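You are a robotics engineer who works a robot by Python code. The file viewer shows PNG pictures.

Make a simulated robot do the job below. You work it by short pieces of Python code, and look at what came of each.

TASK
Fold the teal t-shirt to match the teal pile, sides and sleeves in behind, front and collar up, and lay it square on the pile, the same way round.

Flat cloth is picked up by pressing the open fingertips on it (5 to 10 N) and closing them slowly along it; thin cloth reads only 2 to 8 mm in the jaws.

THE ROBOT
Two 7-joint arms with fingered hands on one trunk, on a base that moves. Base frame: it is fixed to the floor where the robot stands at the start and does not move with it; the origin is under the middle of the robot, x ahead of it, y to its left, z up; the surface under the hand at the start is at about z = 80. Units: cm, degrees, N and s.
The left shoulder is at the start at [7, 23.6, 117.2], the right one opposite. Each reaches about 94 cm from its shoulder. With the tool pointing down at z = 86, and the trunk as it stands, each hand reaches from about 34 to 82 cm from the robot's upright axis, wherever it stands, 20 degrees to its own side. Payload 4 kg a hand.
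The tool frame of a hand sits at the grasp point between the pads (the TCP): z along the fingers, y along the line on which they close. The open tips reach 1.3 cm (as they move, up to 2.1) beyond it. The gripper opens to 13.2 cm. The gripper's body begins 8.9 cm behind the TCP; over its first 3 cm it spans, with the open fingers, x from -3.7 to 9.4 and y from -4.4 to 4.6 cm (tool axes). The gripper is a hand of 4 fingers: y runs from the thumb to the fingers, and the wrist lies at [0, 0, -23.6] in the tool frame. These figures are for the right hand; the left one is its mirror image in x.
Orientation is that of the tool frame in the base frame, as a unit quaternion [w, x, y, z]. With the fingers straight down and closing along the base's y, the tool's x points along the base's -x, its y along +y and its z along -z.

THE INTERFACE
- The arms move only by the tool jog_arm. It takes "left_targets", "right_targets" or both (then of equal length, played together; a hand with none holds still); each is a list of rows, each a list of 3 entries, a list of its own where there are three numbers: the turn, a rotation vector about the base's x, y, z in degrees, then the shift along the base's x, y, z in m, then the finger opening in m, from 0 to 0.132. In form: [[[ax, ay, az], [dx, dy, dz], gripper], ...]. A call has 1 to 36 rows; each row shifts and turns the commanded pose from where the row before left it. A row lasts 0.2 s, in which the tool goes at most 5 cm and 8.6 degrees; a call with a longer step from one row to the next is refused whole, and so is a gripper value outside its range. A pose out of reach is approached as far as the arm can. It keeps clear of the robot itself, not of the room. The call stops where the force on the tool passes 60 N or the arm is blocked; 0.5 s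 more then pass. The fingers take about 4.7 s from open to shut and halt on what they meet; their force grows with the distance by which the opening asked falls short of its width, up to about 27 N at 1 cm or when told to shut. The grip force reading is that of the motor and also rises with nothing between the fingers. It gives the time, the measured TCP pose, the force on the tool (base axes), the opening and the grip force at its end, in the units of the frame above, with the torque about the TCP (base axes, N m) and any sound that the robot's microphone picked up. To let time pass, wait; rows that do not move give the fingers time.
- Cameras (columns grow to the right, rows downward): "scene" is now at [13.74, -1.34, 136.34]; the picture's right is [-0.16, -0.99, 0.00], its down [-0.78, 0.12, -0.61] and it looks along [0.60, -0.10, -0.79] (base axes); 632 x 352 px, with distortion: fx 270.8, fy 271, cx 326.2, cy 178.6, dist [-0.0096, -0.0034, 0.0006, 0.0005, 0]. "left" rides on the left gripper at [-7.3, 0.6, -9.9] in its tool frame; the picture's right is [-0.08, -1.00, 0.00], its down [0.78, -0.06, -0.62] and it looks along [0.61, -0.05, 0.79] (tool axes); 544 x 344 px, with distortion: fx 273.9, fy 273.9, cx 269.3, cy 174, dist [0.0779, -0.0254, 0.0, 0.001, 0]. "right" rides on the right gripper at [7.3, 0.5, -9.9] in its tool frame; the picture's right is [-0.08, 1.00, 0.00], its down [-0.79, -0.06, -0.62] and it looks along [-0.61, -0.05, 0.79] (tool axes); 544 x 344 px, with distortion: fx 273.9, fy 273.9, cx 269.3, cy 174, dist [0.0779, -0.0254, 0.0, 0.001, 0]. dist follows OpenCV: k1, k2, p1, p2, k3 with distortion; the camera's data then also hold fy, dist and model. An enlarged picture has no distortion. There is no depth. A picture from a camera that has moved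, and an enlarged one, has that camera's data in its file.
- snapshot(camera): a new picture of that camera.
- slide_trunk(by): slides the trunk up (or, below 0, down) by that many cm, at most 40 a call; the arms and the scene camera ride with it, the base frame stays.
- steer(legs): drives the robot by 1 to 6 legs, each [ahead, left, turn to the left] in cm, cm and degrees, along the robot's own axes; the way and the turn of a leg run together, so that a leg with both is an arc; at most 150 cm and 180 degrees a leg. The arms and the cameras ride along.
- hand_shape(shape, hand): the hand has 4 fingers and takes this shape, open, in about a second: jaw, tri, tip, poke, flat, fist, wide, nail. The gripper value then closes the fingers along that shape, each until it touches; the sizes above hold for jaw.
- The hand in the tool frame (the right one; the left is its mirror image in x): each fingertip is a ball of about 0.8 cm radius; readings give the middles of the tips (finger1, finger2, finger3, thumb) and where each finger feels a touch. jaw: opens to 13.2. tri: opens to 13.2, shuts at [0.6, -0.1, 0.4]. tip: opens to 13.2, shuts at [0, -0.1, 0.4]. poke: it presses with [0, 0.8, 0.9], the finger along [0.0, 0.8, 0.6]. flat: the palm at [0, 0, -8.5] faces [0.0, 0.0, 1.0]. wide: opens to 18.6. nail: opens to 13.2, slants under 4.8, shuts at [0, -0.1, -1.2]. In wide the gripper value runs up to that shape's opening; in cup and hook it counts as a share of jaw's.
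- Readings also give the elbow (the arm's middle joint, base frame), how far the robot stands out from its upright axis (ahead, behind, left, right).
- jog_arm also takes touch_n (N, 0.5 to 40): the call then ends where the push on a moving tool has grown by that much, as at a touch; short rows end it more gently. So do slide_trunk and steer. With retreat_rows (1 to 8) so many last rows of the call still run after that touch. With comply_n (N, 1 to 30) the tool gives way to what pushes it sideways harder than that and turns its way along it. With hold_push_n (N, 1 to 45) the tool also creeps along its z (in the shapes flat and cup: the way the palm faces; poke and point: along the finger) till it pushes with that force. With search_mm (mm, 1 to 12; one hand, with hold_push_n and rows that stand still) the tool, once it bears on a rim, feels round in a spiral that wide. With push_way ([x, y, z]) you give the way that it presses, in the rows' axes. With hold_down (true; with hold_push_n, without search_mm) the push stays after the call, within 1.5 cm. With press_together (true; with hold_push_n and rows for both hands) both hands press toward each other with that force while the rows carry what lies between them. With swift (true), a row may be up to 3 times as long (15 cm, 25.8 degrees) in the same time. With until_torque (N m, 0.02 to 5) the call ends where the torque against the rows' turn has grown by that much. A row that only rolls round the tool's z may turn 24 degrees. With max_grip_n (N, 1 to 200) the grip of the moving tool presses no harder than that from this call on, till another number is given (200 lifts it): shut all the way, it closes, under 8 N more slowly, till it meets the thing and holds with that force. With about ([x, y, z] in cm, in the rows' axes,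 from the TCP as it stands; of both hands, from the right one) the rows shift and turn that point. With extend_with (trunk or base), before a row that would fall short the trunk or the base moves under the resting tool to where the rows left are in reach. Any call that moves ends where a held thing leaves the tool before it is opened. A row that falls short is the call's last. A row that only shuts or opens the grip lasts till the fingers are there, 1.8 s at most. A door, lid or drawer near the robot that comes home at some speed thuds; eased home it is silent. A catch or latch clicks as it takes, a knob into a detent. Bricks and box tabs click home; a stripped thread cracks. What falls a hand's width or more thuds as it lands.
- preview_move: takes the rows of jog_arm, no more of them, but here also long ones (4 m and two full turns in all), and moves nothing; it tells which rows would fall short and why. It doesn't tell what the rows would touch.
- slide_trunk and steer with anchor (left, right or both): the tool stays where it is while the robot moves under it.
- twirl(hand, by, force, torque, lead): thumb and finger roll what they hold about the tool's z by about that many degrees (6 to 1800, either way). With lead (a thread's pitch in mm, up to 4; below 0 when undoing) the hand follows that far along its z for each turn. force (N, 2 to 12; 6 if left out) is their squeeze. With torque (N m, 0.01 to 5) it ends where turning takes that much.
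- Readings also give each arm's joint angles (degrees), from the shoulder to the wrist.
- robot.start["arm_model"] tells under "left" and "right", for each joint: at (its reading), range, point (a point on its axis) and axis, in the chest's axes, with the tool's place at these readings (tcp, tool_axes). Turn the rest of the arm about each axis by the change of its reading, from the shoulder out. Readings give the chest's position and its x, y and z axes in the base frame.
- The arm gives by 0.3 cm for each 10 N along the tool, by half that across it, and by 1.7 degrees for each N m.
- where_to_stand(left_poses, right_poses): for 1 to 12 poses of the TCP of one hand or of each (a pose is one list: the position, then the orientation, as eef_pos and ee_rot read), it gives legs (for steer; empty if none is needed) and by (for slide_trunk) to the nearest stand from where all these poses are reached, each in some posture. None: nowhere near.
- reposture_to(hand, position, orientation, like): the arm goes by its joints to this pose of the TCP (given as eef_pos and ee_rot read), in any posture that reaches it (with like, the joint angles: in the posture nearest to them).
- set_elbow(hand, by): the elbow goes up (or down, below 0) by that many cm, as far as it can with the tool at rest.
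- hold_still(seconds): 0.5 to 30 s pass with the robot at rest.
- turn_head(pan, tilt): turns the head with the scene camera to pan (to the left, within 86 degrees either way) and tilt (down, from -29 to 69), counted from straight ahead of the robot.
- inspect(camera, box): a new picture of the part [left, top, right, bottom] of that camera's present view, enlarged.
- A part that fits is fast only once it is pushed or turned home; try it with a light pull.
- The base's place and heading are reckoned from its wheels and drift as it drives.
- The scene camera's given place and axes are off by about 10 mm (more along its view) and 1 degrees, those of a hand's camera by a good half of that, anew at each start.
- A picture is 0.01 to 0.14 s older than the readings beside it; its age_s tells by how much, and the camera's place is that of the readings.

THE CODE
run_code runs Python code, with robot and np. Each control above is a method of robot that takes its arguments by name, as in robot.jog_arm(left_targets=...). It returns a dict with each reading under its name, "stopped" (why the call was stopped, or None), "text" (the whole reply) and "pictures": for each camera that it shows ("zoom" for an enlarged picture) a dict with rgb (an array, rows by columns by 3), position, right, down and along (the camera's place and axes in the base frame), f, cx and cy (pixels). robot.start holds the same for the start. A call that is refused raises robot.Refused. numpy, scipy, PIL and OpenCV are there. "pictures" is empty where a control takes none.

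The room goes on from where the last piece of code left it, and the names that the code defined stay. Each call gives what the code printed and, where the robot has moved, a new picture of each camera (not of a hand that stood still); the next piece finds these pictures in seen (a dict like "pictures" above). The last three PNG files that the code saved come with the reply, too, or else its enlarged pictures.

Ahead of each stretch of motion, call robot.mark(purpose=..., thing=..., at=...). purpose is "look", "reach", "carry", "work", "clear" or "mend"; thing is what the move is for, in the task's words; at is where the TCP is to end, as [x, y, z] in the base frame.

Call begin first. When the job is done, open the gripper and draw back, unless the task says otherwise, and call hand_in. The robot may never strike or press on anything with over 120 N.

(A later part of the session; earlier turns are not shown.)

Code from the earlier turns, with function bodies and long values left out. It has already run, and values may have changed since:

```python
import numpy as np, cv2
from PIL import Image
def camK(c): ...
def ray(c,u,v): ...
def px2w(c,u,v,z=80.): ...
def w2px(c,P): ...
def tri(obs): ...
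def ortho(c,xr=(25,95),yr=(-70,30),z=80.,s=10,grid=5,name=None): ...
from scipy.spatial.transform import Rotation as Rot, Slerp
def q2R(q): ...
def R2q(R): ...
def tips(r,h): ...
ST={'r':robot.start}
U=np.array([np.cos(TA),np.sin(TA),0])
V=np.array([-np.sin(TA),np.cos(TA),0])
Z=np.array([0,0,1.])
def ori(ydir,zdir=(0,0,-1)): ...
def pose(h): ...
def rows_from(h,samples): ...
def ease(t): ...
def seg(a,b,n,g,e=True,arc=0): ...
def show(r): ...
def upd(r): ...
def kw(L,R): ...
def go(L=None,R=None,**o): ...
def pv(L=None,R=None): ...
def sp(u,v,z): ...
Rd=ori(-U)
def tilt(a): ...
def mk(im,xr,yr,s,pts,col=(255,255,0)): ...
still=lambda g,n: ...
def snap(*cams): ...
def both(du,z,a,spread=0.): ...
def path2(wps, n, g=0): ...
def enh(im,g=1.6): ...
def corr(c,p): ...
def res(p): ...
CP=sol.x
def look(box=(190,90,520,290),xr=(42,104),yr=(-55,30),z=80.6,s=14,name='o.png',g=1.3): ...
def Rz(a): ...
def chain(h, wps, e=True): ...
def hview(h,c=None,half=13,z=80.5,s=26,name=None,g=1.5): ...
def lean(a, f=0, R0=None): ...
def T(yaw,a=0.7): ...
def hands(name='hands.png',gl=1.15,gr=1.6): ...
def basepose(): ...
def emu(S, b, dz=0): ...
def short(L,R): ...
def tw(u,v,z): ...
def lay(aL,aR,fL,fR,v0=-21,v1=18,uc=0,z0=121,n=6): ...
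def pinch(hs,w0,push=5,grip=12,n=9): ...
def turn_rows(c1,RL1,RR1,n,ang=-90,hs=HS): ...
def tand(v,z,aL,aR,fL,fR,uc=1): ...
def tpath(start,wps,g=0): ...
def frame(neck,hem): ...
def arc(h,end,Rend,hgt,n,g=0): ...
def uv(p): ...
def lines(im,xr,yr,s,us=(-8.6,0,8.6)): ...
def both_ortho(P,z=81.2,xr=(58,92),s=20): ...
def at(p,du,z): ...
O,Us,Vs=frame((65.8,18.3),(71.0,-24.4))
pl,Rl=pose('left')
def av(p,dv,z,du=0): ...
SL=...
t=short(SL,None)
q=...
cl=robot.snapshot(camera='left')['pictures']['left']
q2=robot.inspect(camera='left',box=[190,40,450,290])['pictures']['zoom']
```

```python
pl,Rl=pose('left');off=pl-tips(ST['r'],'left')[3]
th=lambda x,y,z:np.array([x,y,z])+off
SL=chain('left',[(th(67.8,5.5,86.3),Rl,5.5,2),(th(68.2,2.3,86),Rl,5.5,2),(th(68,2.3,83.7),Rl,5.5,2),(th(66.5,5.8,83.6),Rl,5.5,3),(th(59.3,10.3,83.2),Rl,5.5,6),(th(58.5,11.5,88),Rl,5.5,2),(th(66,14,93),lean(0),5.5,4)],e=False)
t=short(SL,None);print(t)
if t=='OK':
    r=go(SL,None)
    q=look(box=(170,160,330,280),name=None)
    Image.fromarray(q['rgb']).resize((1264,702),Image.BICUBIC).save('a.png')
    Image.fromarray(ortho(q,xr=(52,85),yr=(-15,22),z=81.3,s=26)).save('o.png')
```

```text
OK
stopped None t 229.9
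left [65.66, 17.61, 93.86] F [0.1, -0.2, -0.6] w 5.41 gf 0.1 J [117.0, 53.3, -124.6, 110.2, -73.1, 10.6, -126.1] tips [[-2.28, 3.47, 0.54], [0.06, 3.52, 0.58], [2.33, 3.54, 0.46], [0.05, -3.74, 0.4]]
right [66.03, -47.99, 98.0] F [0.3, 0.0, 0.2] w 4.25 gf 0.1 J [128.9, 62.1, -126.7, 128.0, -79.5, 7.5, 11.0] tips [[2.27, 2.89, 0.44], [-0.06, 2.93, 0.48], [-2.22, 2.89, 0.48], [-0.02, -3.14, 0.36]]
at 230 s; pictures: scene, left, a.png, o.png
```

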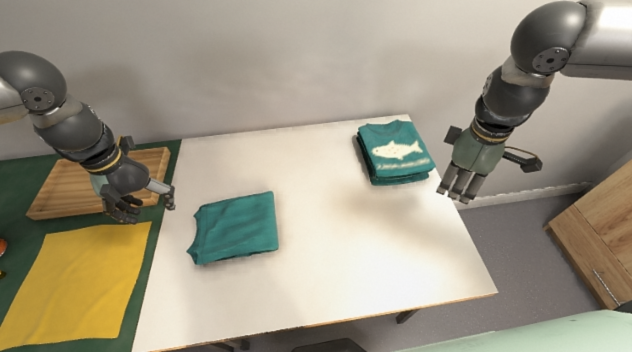

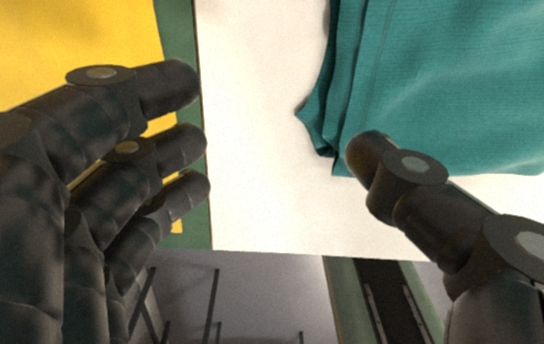

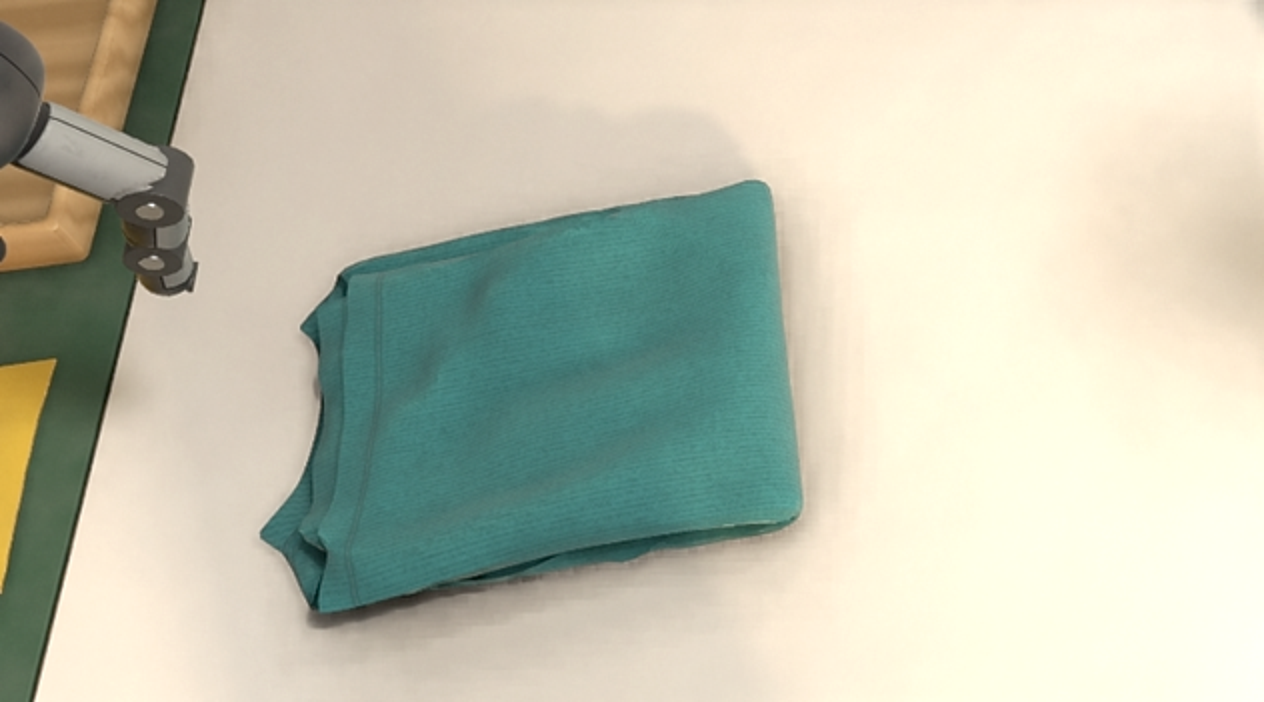

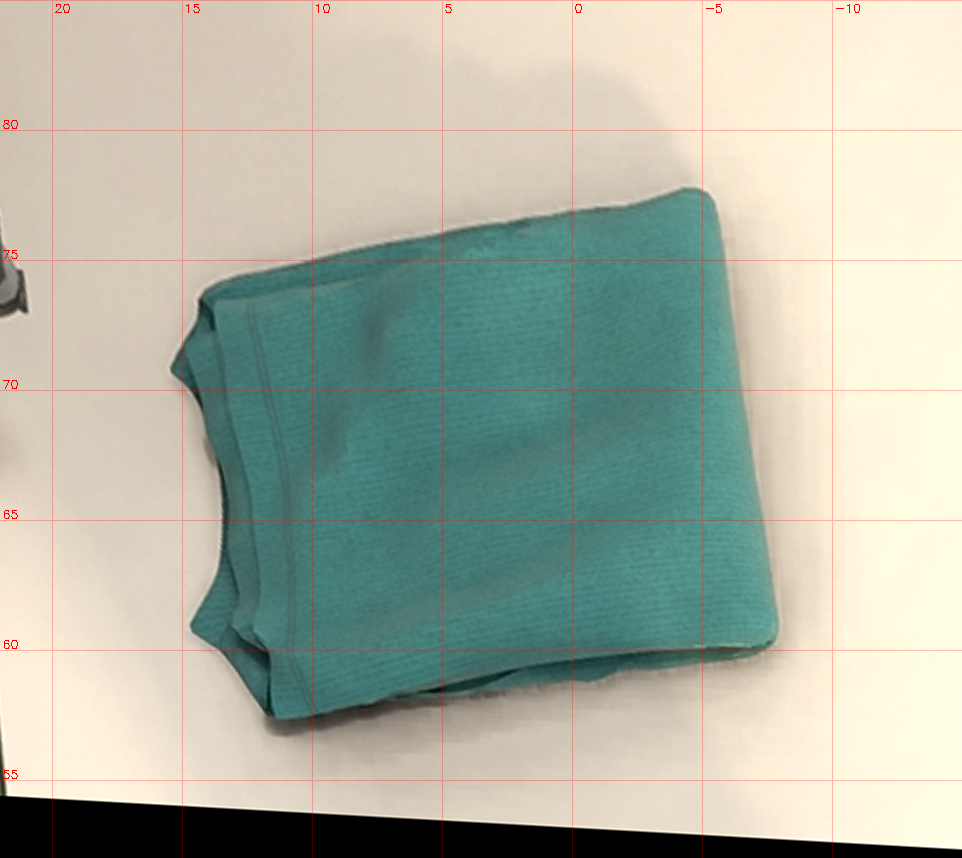

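```python
O,Us,Vs=frame((66,15),(68.8,-6.7))
cp=O+Vs*1.5
for hs,f in((5.7,4),(5.7,8),(6.0,4),(6.2,3)):
    RL=Rz(1.5)*lean(-9,-f);RR=Rz(1.5)*lean(-9,f)
    SL=chain('left',[(cp+Us*hs+Z*89,RL,4.5,14),(cp+Us*hs+Z*82,RL,4.5,3)]);SR=chain('right',[(cp-Us*hs+Z*89,RR,4.5,14),(cp-Us*hs+Z*82,RR,4.5,3)])
    SL+=[(cp+Us*hs+Vs*10+Z*103,Rz(1.5)*lean(0,-f),0)];SR+=[(cp-Us*hs+Vs*10+Z*103,Rz(1.5)*lean(0,f),0)]
    print(hs,f,short(SL,SR))
PC=np.array([89,-42.1,0.])
def side(du,z,a,hs=5.7,f=4,dv=0):
    return (PC+U*du+V*(hs+dv)+Z*z,Rot.from_rotvec(-V*np.radians(a))*Rot.from_rotvec(-U*np.radians(f))*Rd),(PC+U*du-V*(hs-dv)+Z*z,Rot.from_rotvec(-V*np.radians(a))*Rot.from_rotvec(U*np.radians(f))*Rd)
print(side(0,0,0)[0][1].apply([0,0,1]))
for b in [(25,-43,6),(25,-38,6),(22,-42,6)]:
  for a0 in (10,25):
    W_=[side(0,107,a0),side(11,107,a0),side(5,103,30),side(-3,97,35),side(-7.5,88.4,38)]
    print(b,a0,short(emu([w[0]+(0,) for w in W_],b),emu([w[1]+(0,) for w in W_],b)))
```

```text
5.7 4 OK
5.7 8 OK
6.0 4 OK
6.2 3 OK
[ 0.00753365 -0.06934847 -0.99756405]
(25, -43, 6) 10 left: row 2 (row 2: joint 3 at its end; short by 0.5 cm and 0.0 degrees
(25, -43, 6) 25 OK
(25, -38, 6) 10 left: row 2 (row 2: the arm would meet the other arm; short by 3.4 cm and 0.0 degrees
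(25, -38, 6) 25 OK
(22, -42, 6) 10 left: row 2 (row 2: the arm would meet the other arm; short by 8.1 cm and 0.0 degrees | right: row 2 (row 2: joint 3 at its end; short by 0.9 cm and 0.0 degrees
(22, -42, 6) 25 OK
at 230 s; pictures: scene
```

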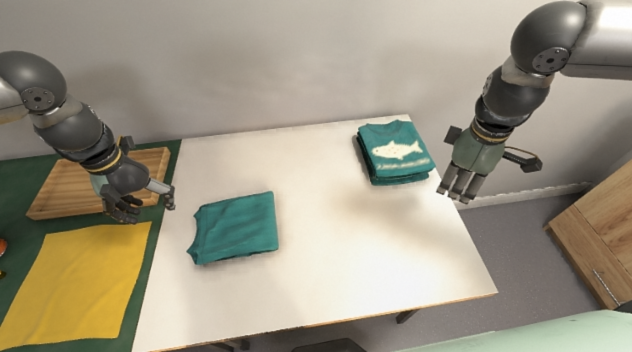

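```python
hs,f=5.7,4
RL=Rz(1.5)*lean(-9,-f);RR=Rz(1.5)*lean(-9,f)
robot.mark(purpose='reach',thing='folded teal t-shirt (fold edge)',at=list(map(float,cp-Us*hs+Z*82)))
SL=chain('left',[(cp+Us*hs+Z*86.5,RL,4.5,13)]);SR=chain('right',[(cp-Us*hs+Z*86.5,RR,4.5,13)])
t=short(SL,SR);print(t)
if t=='OK':
    r=go(SL,SR)
    Image.fromarray(np.hstack([hview('left',g=1.2,z=81.3),hview('right',z=81.3)])).save('h.png')
```

```text
OK
stopped None t 233.5
left [74.32, -4.44, 86.51] F [0.3, -0.3, -0.1] w 4.39 gf 0.0 J [100.6, 7.5, -120.4, 79.0, -73.2, 16.5, -109.0] tips [[-2.27, 2.96, 0.52], [0.05, 3.02, 0.49], [2.3, 2.95, 0.49], [-0.05, -3.17, 0.39]]
right [62.95, -5.96, 86.54] F [-0.1, 0.1, 0.2] w 4.52 gf 0.1 J [96.7, 3.8, -109.1, 101.8, -61.8, -2.2, 95.0] tips [[2.27, 3.06, 0.56], [-0.03, 3.13, 0.48], [-2.31, 2.94, 0.49], [0.02, -3.27, 0.36]]
at 234 s; pictures: scene, right, left, h.png
```

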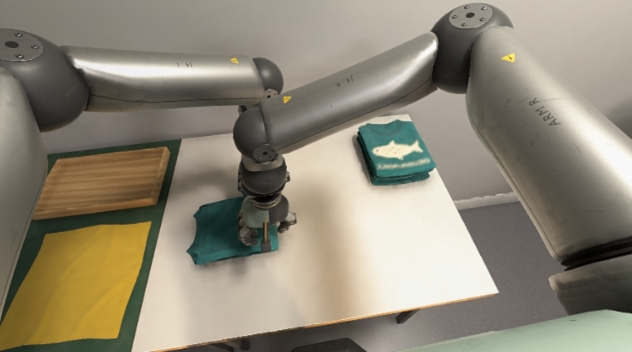

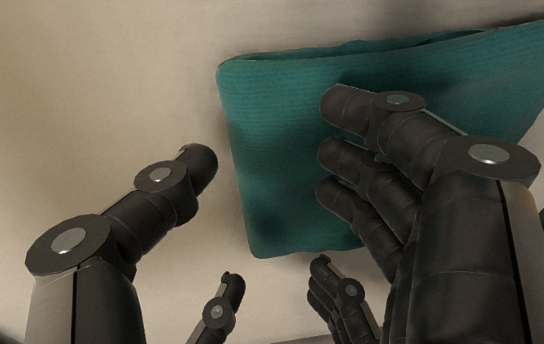

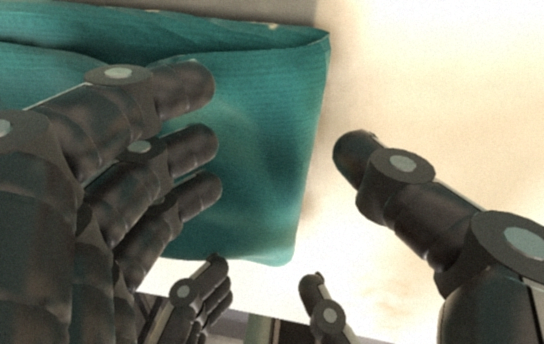

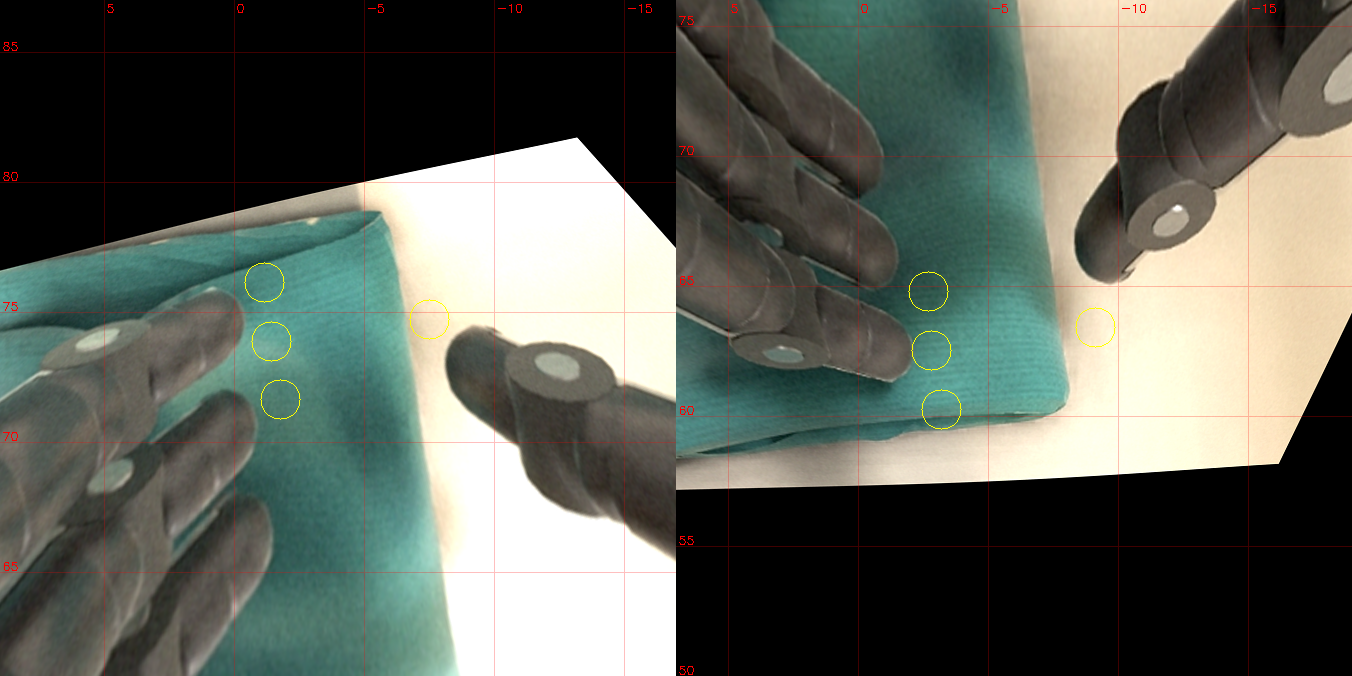

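```python
cp2=cp+Us*0.4-Vs*0.5
SL=chain('left',[(cp2+Us*hs+Z*82.4,RL,4.8,4)]);SR=chain('right',[(cp2-Us*hs+Z*82.4,RR,4.8,4)])
t=short(SL,SR);print(t)
if t=='OK':
    r=go(SL,SR)
    r=upd(robot.jog_arm(left_targets=still(4.8,5),right_targets=still(4.8,5),hold_push_n=7))
    for h in('left','right'):print(r[h+'_eef_pos'],r[h+'_force'],r[h+'_moment'],tips(r,h)[:,2].round(2))
    P=hands()
```

```text
OK
stopped None t 234.7
left [74.73, -4.97, 82.51] F [0.1, -0.2, 0.3] w 4.66 gf 0.0 J [96.3, 5.0, -122.5, 74.0, -70.7, 15.2, -110.2] tips [[-2.34, 3.15, 0.52], [0.01, 3.2, 0.52], [2.29, 3.2, 0.49], [0.0, -3.31, 0.39]]
right [63.39, -6.42, 82.39] F [-0.2, 0.1, 1.4] w 4.83 gf 0.1 J [93.1, 3.3, -113.0, 98.9, -58.2, -5.0, 92.6] tips [[2.3, 3.2, 0.53], [0.03, 3.22, 0.55], [-2.29, 3.28, 0.46], [-0.03, -3.32, 0.25]]
[74.66, -4.95, 81.94] [-0.7, -0.5, 6.8] [-0.13, -0.02, -0.02] [81.74 81.91 82.1  81.19]
[63.37, -6.36, 82.13] [0.3, -0.4, 5.1] [-0.02, -0.03, 0.01] [81.95 82.09 82.35 81.22]
at 236 s; pictures: scene, right, left, hands.png
```

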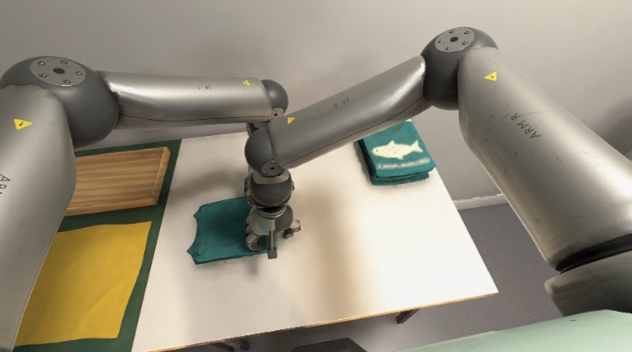

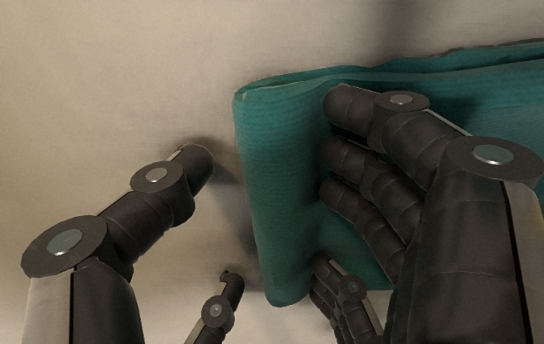

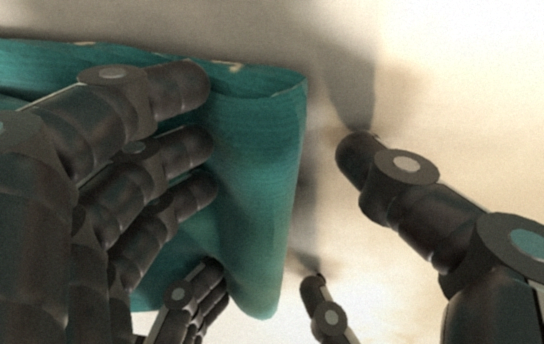

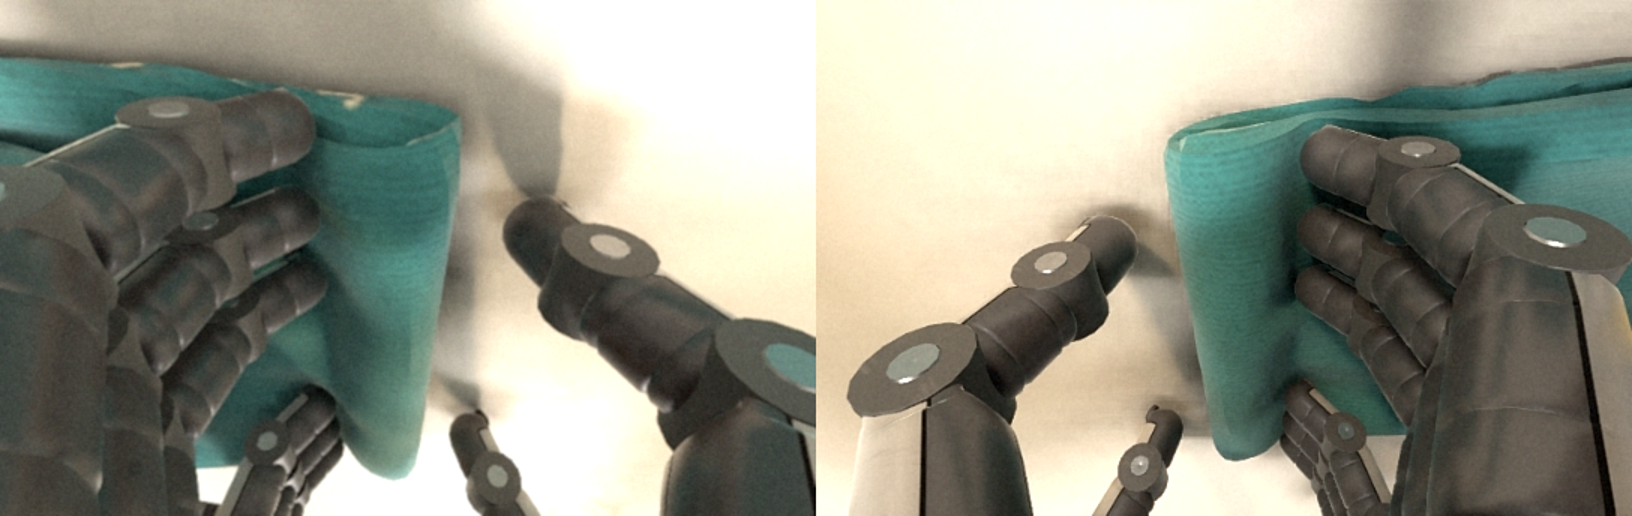

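```python
rows=[[[0,0,0],[0,0,0],float(max(0,g))/100] for g in np.linspace(4.4,0,11)]+still(0,2)
r=upd(robot.jog_arm(left_targets=rows,right_targets=rows,hold_push_n=5,max_grip_n=12));show(r)
P=hands()
q=look(box=(170,160,330,280),name=None)
Image.fromarray(ortho(q,xr=(52,85),yr=(-15,22),z=81.3,s=26)).save('o.png')
```

```text
stopped None t 239.7
left [74.55, -4.75, 81.87] F [-0.3, 0.8, 5.6] w 1.22 gf 12.1 J [95.6, 4.9, -122.9, 73.7, -70.3, 14.7, -110.3] tips [[-2.4, 0.98, 0.39], [-0.07, 1.7, 0.52], [2.26, 1.29, 0.38], [0.08, -0.88, 0.1]]
right [63.41, -6.24, 82.13] F [-0.3, 1.3, 5.8] w 1.36 gf 12.7 J [92.7, 3.2, -113.1, 98.4, -57.9, -5.2, 92.2] tips [[2.25, 1.35, 0.38], [-0.07, 1.63, 0.48], [-2.32, 1.12, 0.38], [0.02, -0.93, 0.16]]
at 240 s; pictures: scene, right, left, hands.png, o.png
```

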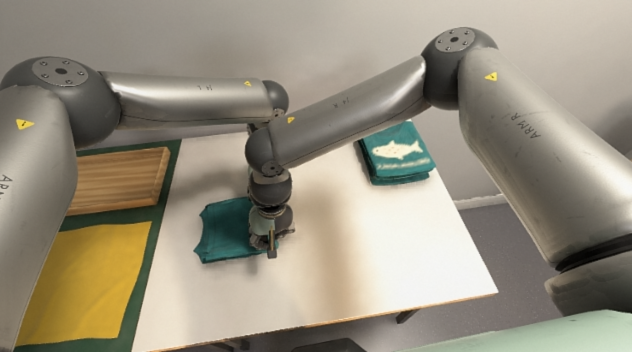

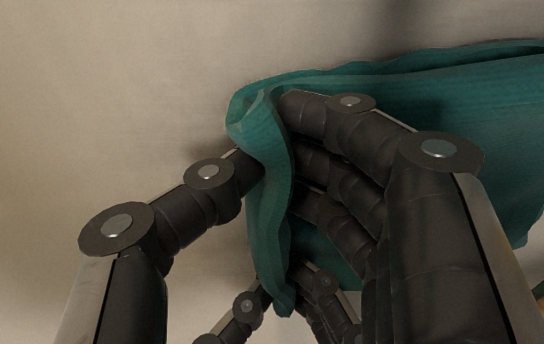

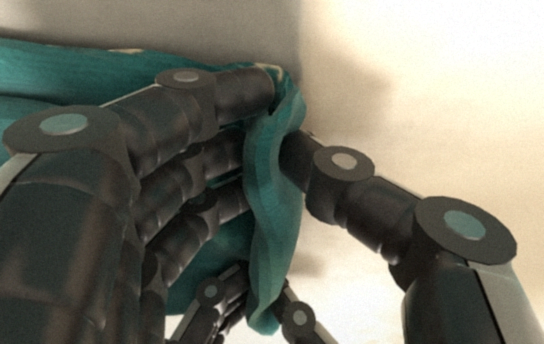

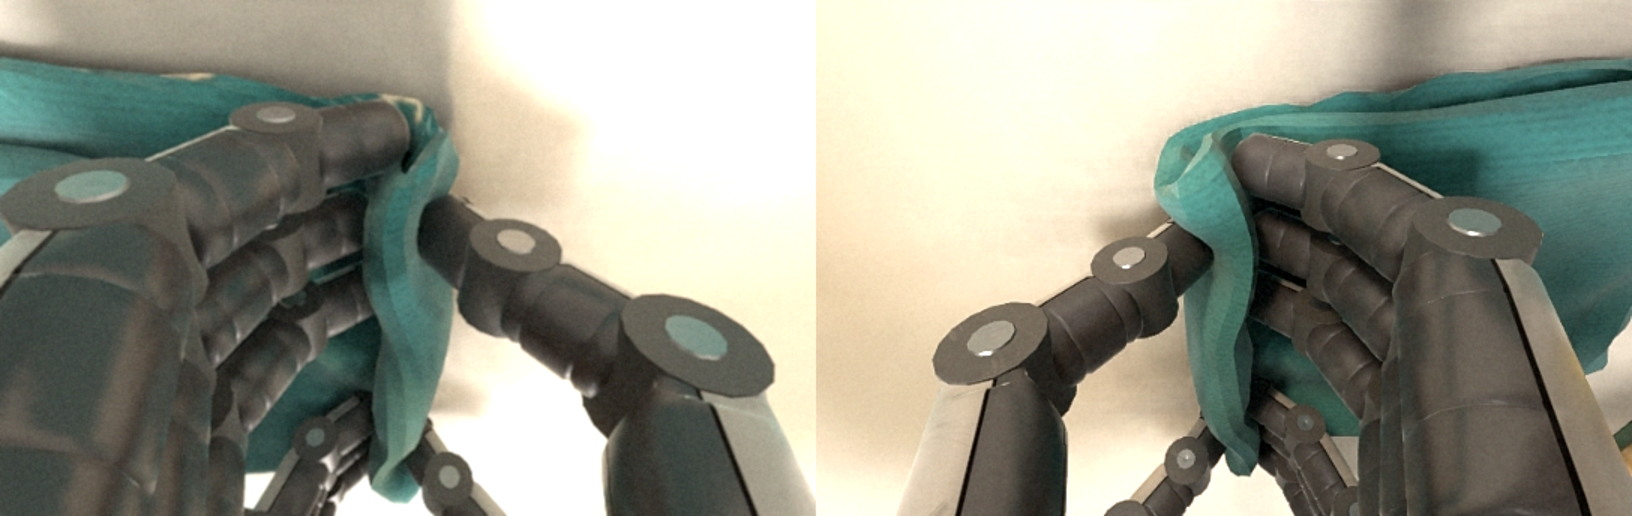

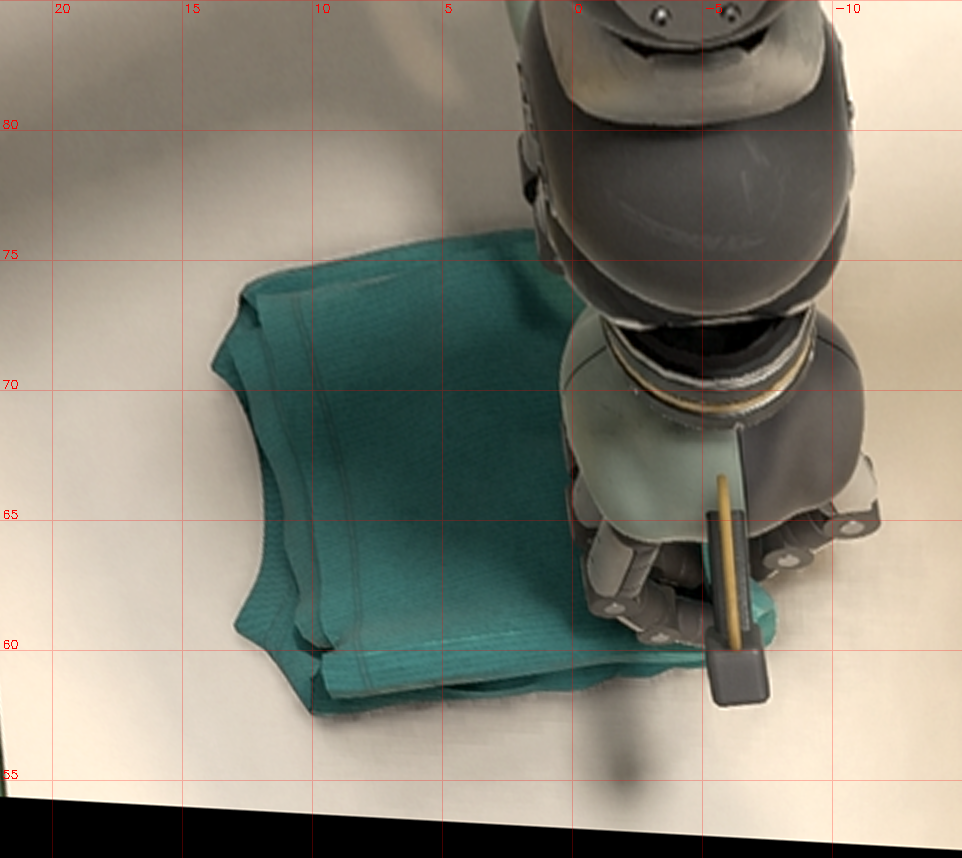

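```python
robot.mark(purpose='carry',thing='folded teal t-shirt (to the pile)',at=[82.,-48.6,88.4])
pl,Rl=pose('left');pr,Rr=pose('right');c0=(pl+pr)/2;c0[2]=0
SL=chain('left',[(c0+Us*hs+Vs*.5+Z*85,Rl,0,2),(c0+Us*hs+Vs*4+Z*94,Rz(1.5)*lean(-6,-f),0,4),(c0+Us*hs+Vs*6+Z*102.5,Rz(1.5)*lean(0,-f),0,4)],e=False)
SR=chain('right',[(c0-Us*hs+Vs*.5+Z*85,Rr,0,2),(c0-Us*hs+Vs*4+Z*94,Rz(1.5)*lean(-6,f),0,4),(c0-Us*hs+Vs*6+Z*102.5,Rz(1.5)*lean(0,f),0,4)],e=False)
cA=(SL[-1][0]+SR[-1][0])/2;cB=np.array([74,-18.5,108.5]);w=side(0,0,15)
sL=Slerp([0,1],Rot.concatenate([SL[-1][1],w[0][1]]));sR=Slerp([0,1],Rot.concatenate([SR[-1][1],w[1][1]]))
ang=np.degrees(np.arctan2(V[1],V[0])-np.arctan2(Us[1],Us[0]))
for i in range(1,19):
    t_=min(1,ease(i/18));c_=cA+(cB-cA)*t_;d_=Rz(ang*t_).apply(Us)*hs
    SL.append((c_+d_,sL(t_),0));SR.append((c_-d_,sR(t_),0))
t=short(SL,SR);print(t)
if t=='OK':
    r=go(SL,SR)
    q1=robot.inspect(camera='scene',box=[220,50,460,220])['pictures']['zoom']
    Image.fromarray(enh(q1['rgb'],1.5)).resize((1264,702),Image.BICUBIC).save('a.png')
```

```text
OK
stopped None t 246.8
left [73.42, -12.87, 108.23] F [0.6, -0.3, -1.3] w 0.95 gf 12.1 J [123.9, 15.5, -106.2, 104.2, -70.6, 14.6, -0.6] tips [[-2.31, 0.83, 0.28], [-0.04, 1.7, 0.43], [2.31, 0.96, 0.39], [0.05, -0.86, 0.1]]
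right [74.62, -24.21, 108.25] F [0.0, 0.3, 0.0] w 1.26 gf 12.3 J [134.1, 27.4, -120.4, 113.7, -60.6, 17.3, -5.8] tips [[2.3, 1.07, 0.35], [0.0, 1.5, 0.42], [-2.3, 1.12, 0.41], [0.02, -0.93, 0.16]]
at 247 s; pictures: scene, right, left, a.png
```

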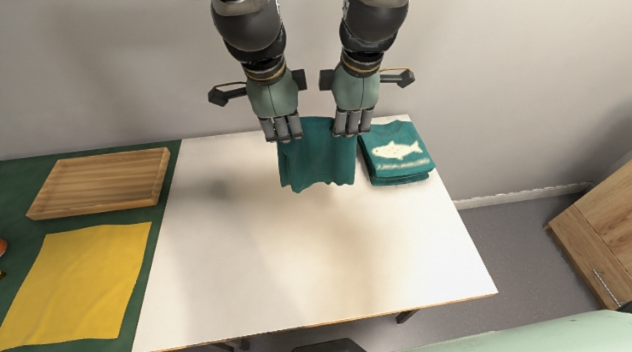

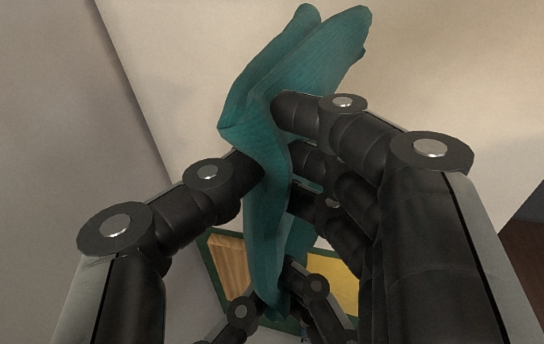

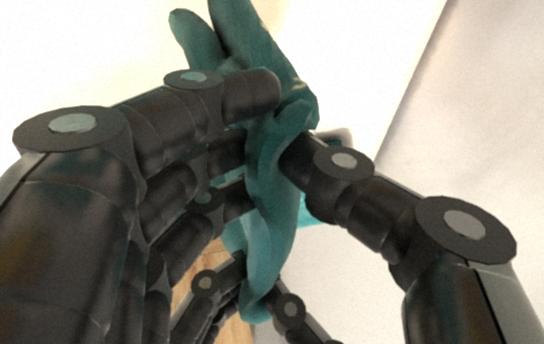

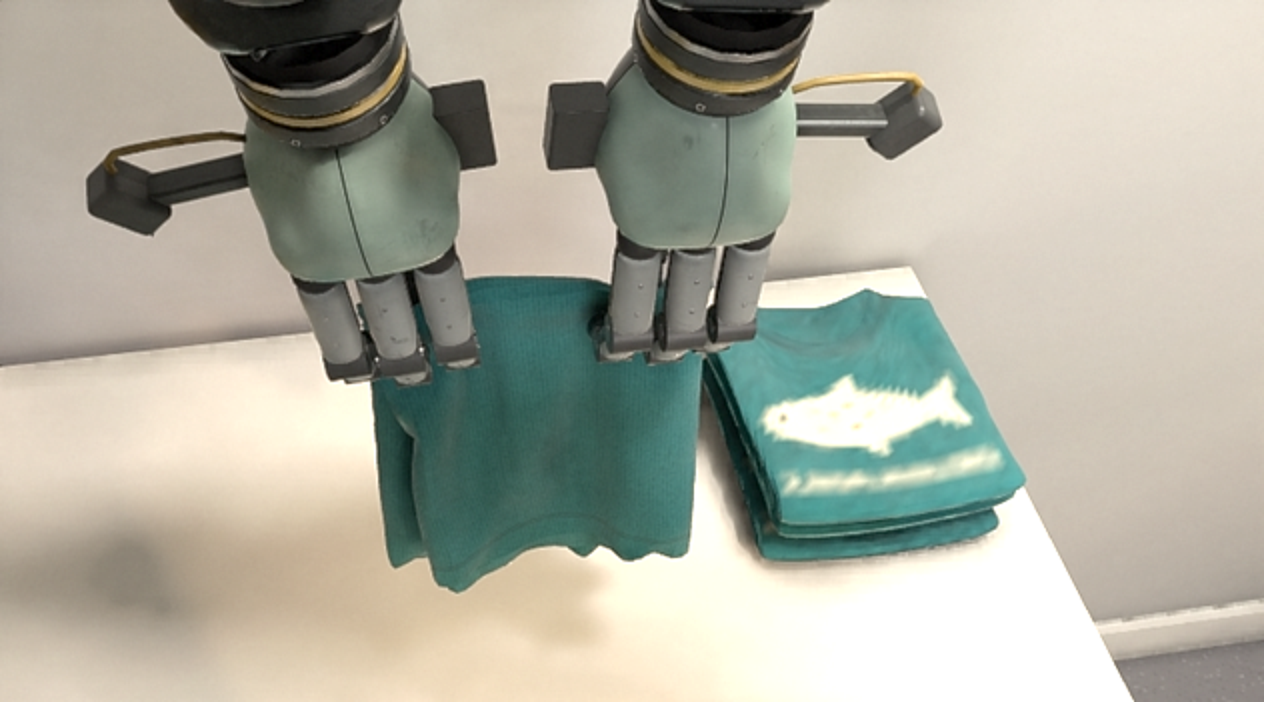

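```python
sc=corr(seen['scene'],CP)
print('cabinet foot',px2w(sc,546,228,0).round(0),px2w(sc,612,305,0).round(0),'wall',px2w(sc,500,207,0).round(0),'leg',px2w(sc,402,322,0).round(0))
print(ST['r']['right_elbow'],ST['r']['stands out'])
print('hem L',tri([(sc,297,193),(seen['left'],176,12)]),'\nhem R',tri([(sc,352,184),(seen['right'],366,8)]))
```

```text
cabinet foot [  99. -150.    0.] [  56. -160.    0.] wall [ 115. -129.    0.] leg [ 55. -55.   0.]
[54.78, -52.89, 145.31] [58.0, 29.0, 36.0, 45.0]
hem L (array([ 70.40343518, -12.42207359,  89.57329723]), [np.float64(0.8196423814636387), np.float64(0.8196423814636374)]) 
hem R (array([ 71.49857397, -26.66262154,  91.2532385 ]), [np.float64(0.10639283265482069), np.float64(0.10639283265482063)])
at 247 s; pictures: none, as the robot has not moved
```

```python
r=upd(robot.steer(legs=[[2.0,-24.0,0]]));show(r);print(r['robot x, y, heading'])
q=corr(robot.inspect(camera='scene',box=[220,70,400,220])['pictures']['zoom'],CP)
Image.fromarray(enh(q['rgb'],1.5)).resize((1264,702),Image.BICUBIC).save('a.png')
P=hands()
Image.fromarray(np.hstack([ortho(dict(P[h],rgb=enh(P[h]['rgb'],g_)),xr=(72,106),yr=(-56,-26),z=85.8,s=22) for h,g_ in(('left',1.0),('right',1.5))])).save('h.png')
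```

```text
stopped None t 249.6
left [78.03, -36.75, 108.22] F [0.5, -0.3, -1.2] w 0.95 gf 12.6 J [123.9, 15.3, -106.2, 104.0, -70.8, 14.7, -0.3] tips [[-2.31, 0.83, 0.28], [-0.04, 1.7, 0.43], [2.31, 0.96, 0.39], [0.05, -0.86, 0.1]]
right [79.22, -48.09, 108.26] F [-0.3, 0.4, 0.0] w 1.26 gf 12.4 J [134.1, 27.5, -120.4, 113.7, -60.6, 17.3, -5.8] tips [[2.3, 1.07, 0.35], [0.0, 1.5, 0.42], [-2.3, 1.12, 0.41], [0.02, -0.93, 0.16]]
[24.85, -42.82, 5.8]
at 250 s; pictures: scene, right, left, a.png, hands.png, h.png
```

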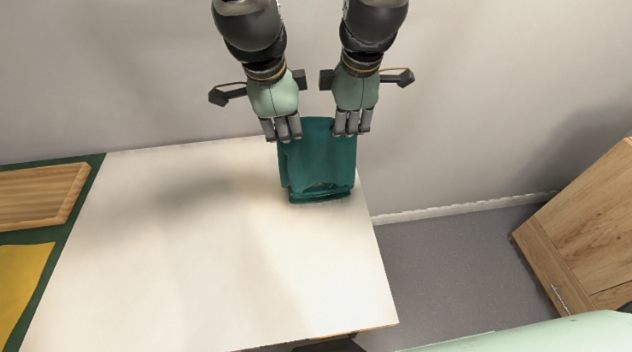

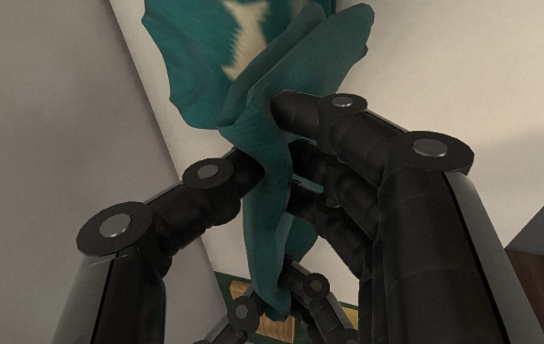

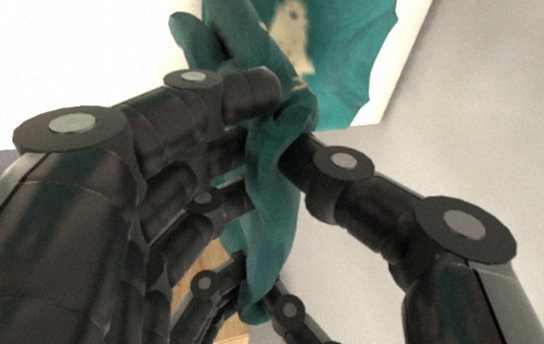

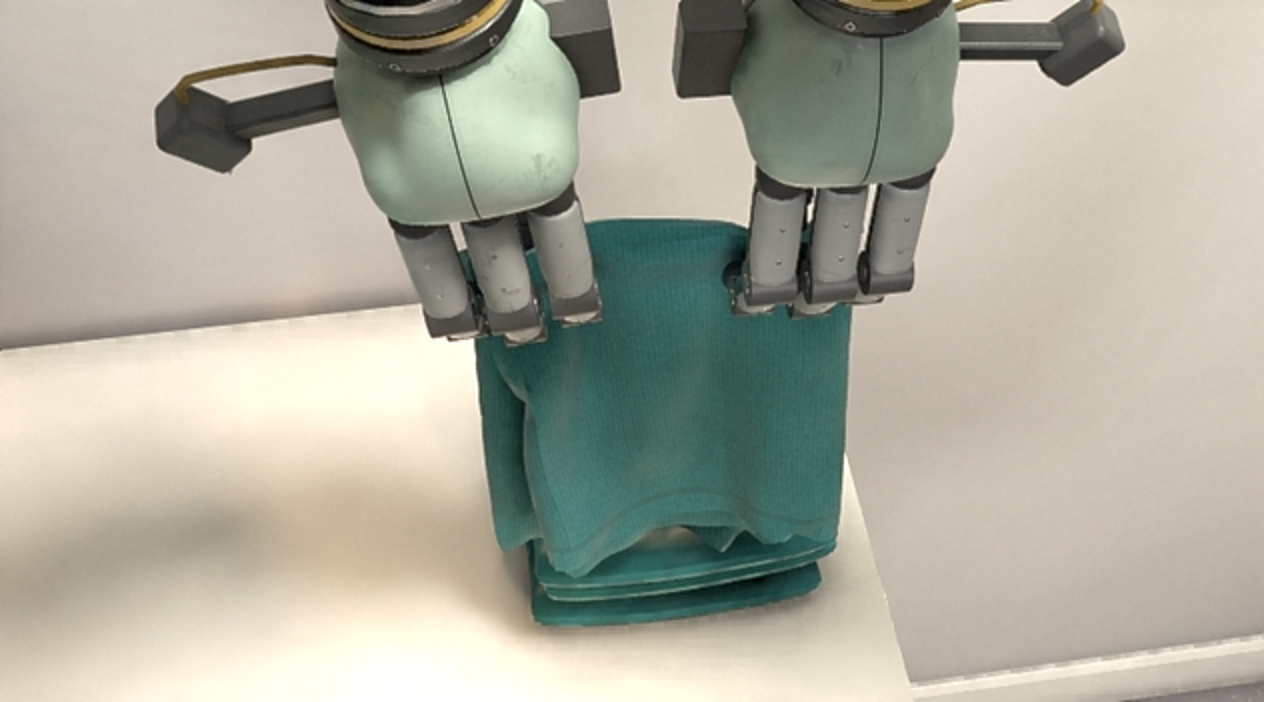

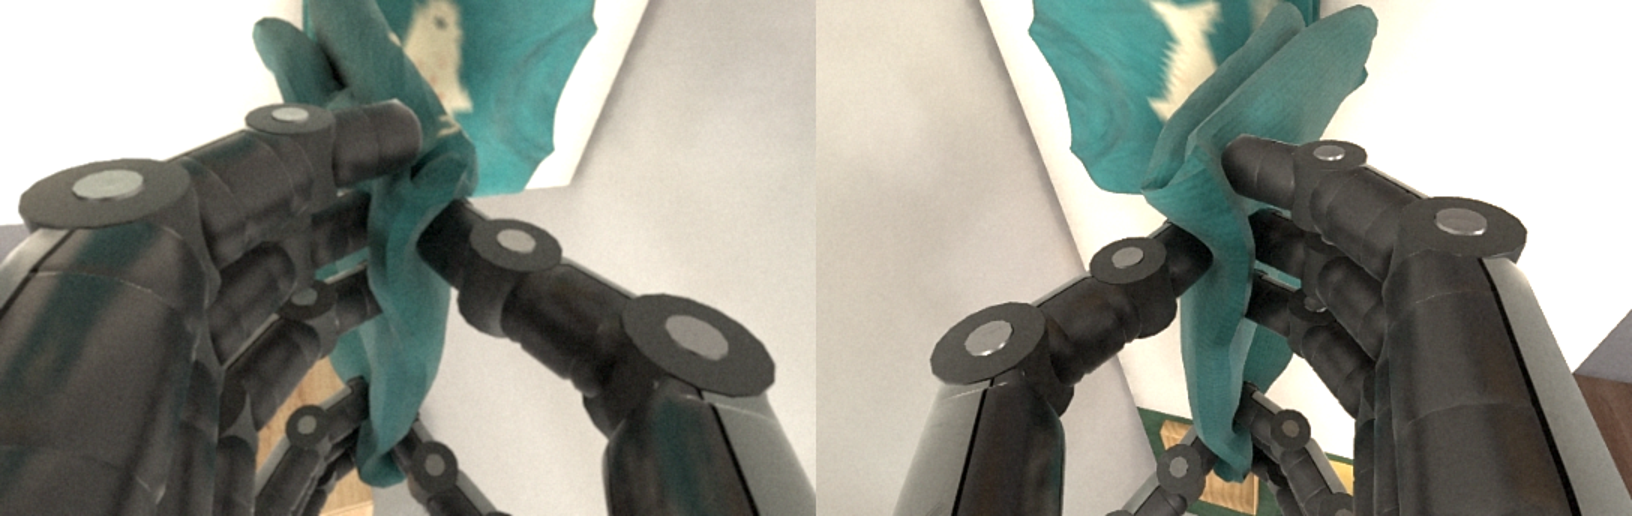

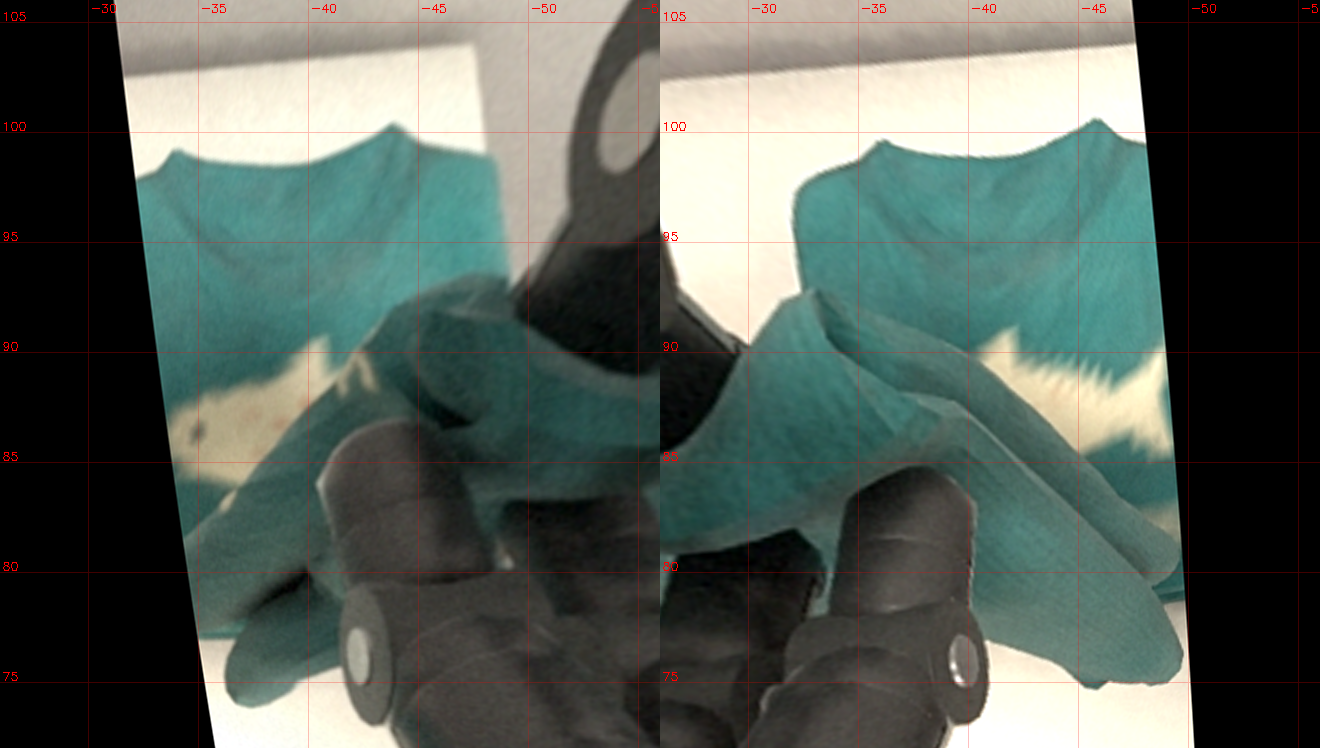

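```python
print(pose('left')[0],pose('right')[0])
s=robot.snapshot(camera='scene')
from PIL import Image
Image.fromarray(s['pictures']['scene']['rgb']).resize((1264,704)).save('sc.png')
p=hands()
```

```text
[ 78.03 -36.75 108.22] [ 79.22 -48.09 108.26]
at 250 s; pictures: sc.png, hands.png
```

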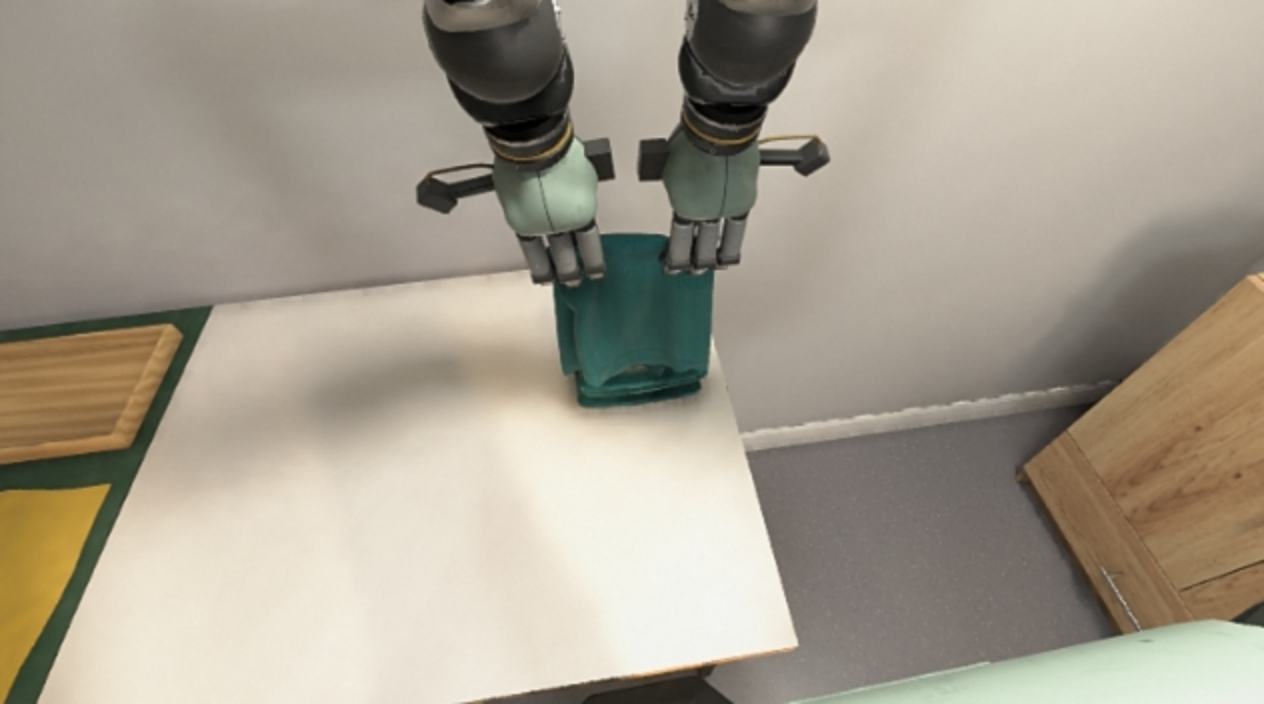

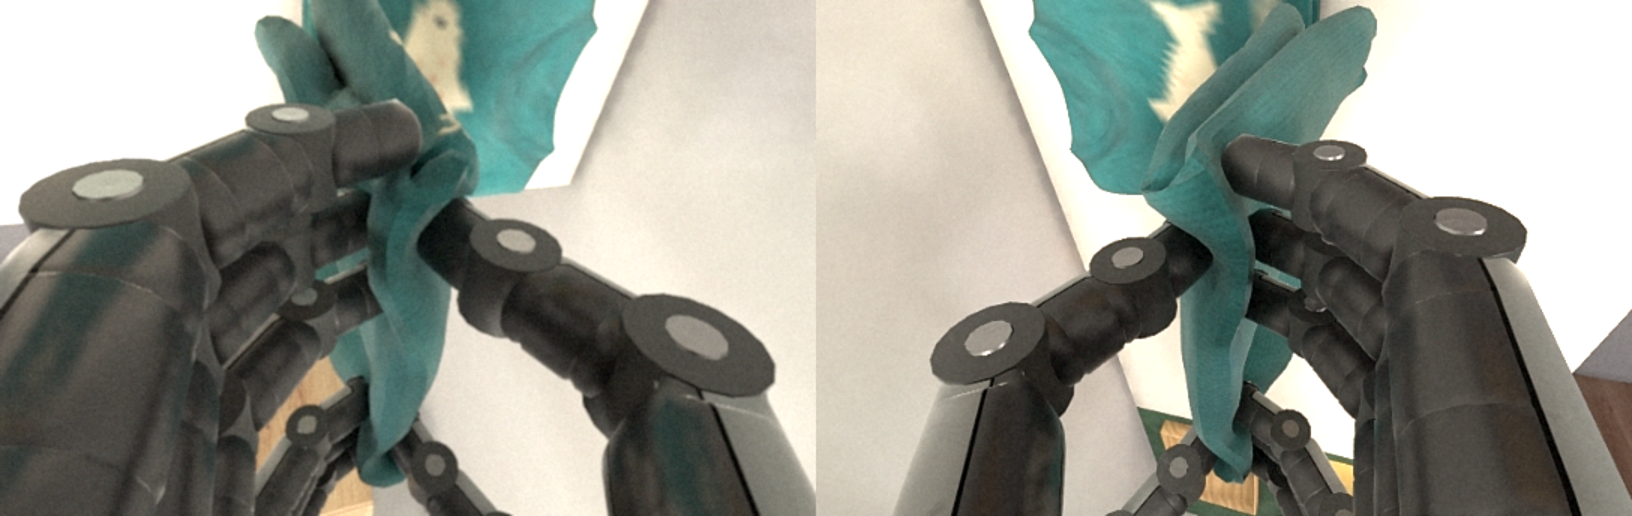

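```python
def both(wps,g=0,e=False):
    L=chain('left',[(w[0][0],w[0][1],g if len(w)<4 else w[3],w[2]) for w in wps],e=e)
    R=chain('right',[(w[1][0],w[1][1],g if len(w)<4 else w[3],w[2]) for w in wps],e=e)
    return L,R
for du,z,a in [(12.5,107.5,25),(12.5,107.5,30),(13.5,107,30),(14,106,32),(14,105,35),(15,105,38)]:
    L,R=both([(*side(du,z,a),12)],e=True)
    print(du,z,a,short(L,R))
print(ST['r']['text'])
```

```text
12.5 107.5 25 OK
12.5 107.5 30 OK
13.5 107 30 OK
14 106 32 OK
14 105 35 OK
15 105 38 OK
clock: 249.6
left_eef_pos: [78.03, -36.75, 108.22]
left_ee_rot: [-0.075, 0.736, -0.663, 0.114]
left_force: [0.5, -0.3, -1.2]
left_moment: [-0.01, 0.05, -0.04]
left_gripper_width: 0.95
left_finger_force: 12.6
left_shape: jaw
left_fingertips: [[-2.31, 0.83, 0.28], [-0.04, 1.7, 0.43], [2.31, 0.96, 0.39], [0.05, -0.86, 0.1]]
left_joint angles: [123.9, 15.3, -106.2, 104.0, -70.8, 14.7, -0.3]
left_elbow: [57.38, -9.69, 142.48]
right_eef_pos: [79.22, -48.09, 108.26]
right_ee_rot: [-0.123, 0.74, -0.659, 0.06]
right_force: [-0.3, 0.4, 0.0]
right_moment: [0.0, -0.01, -0.03]
right_gripper_width: 1.26
right_finger_force: 12.4
right_shape: jaw
right_fingertips: [[2.3, 1.07, 0.35], [0.0, 1.5, 0.42], [-2.3, 1.12, 0.41], [0.02, -0.93, 0.16]]
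right_joint angles: [134.1, 27.5, -120.4, 113.7, -60.6, 17.3, -5.8]
right_elbow: [59.3, -76.81, 145.3]
trunk travel left (down, up): [-72.0, 22.0]
robot x, y, heading: [24.85, -42.82, 5.8]
stands out: [58.0, 29.0, 36.0, 45.0]
chest position: [25.07, -43.03, 124.06]
chest axes: [[0.9948, 0.1016, -0.0038], [-0.1016, 0.9948, 0.0006], [0.0038, -0.0002, 1.0]]
head pan, tilt: [-9.0, 52.2]
at 250 s; pictures: scene
```

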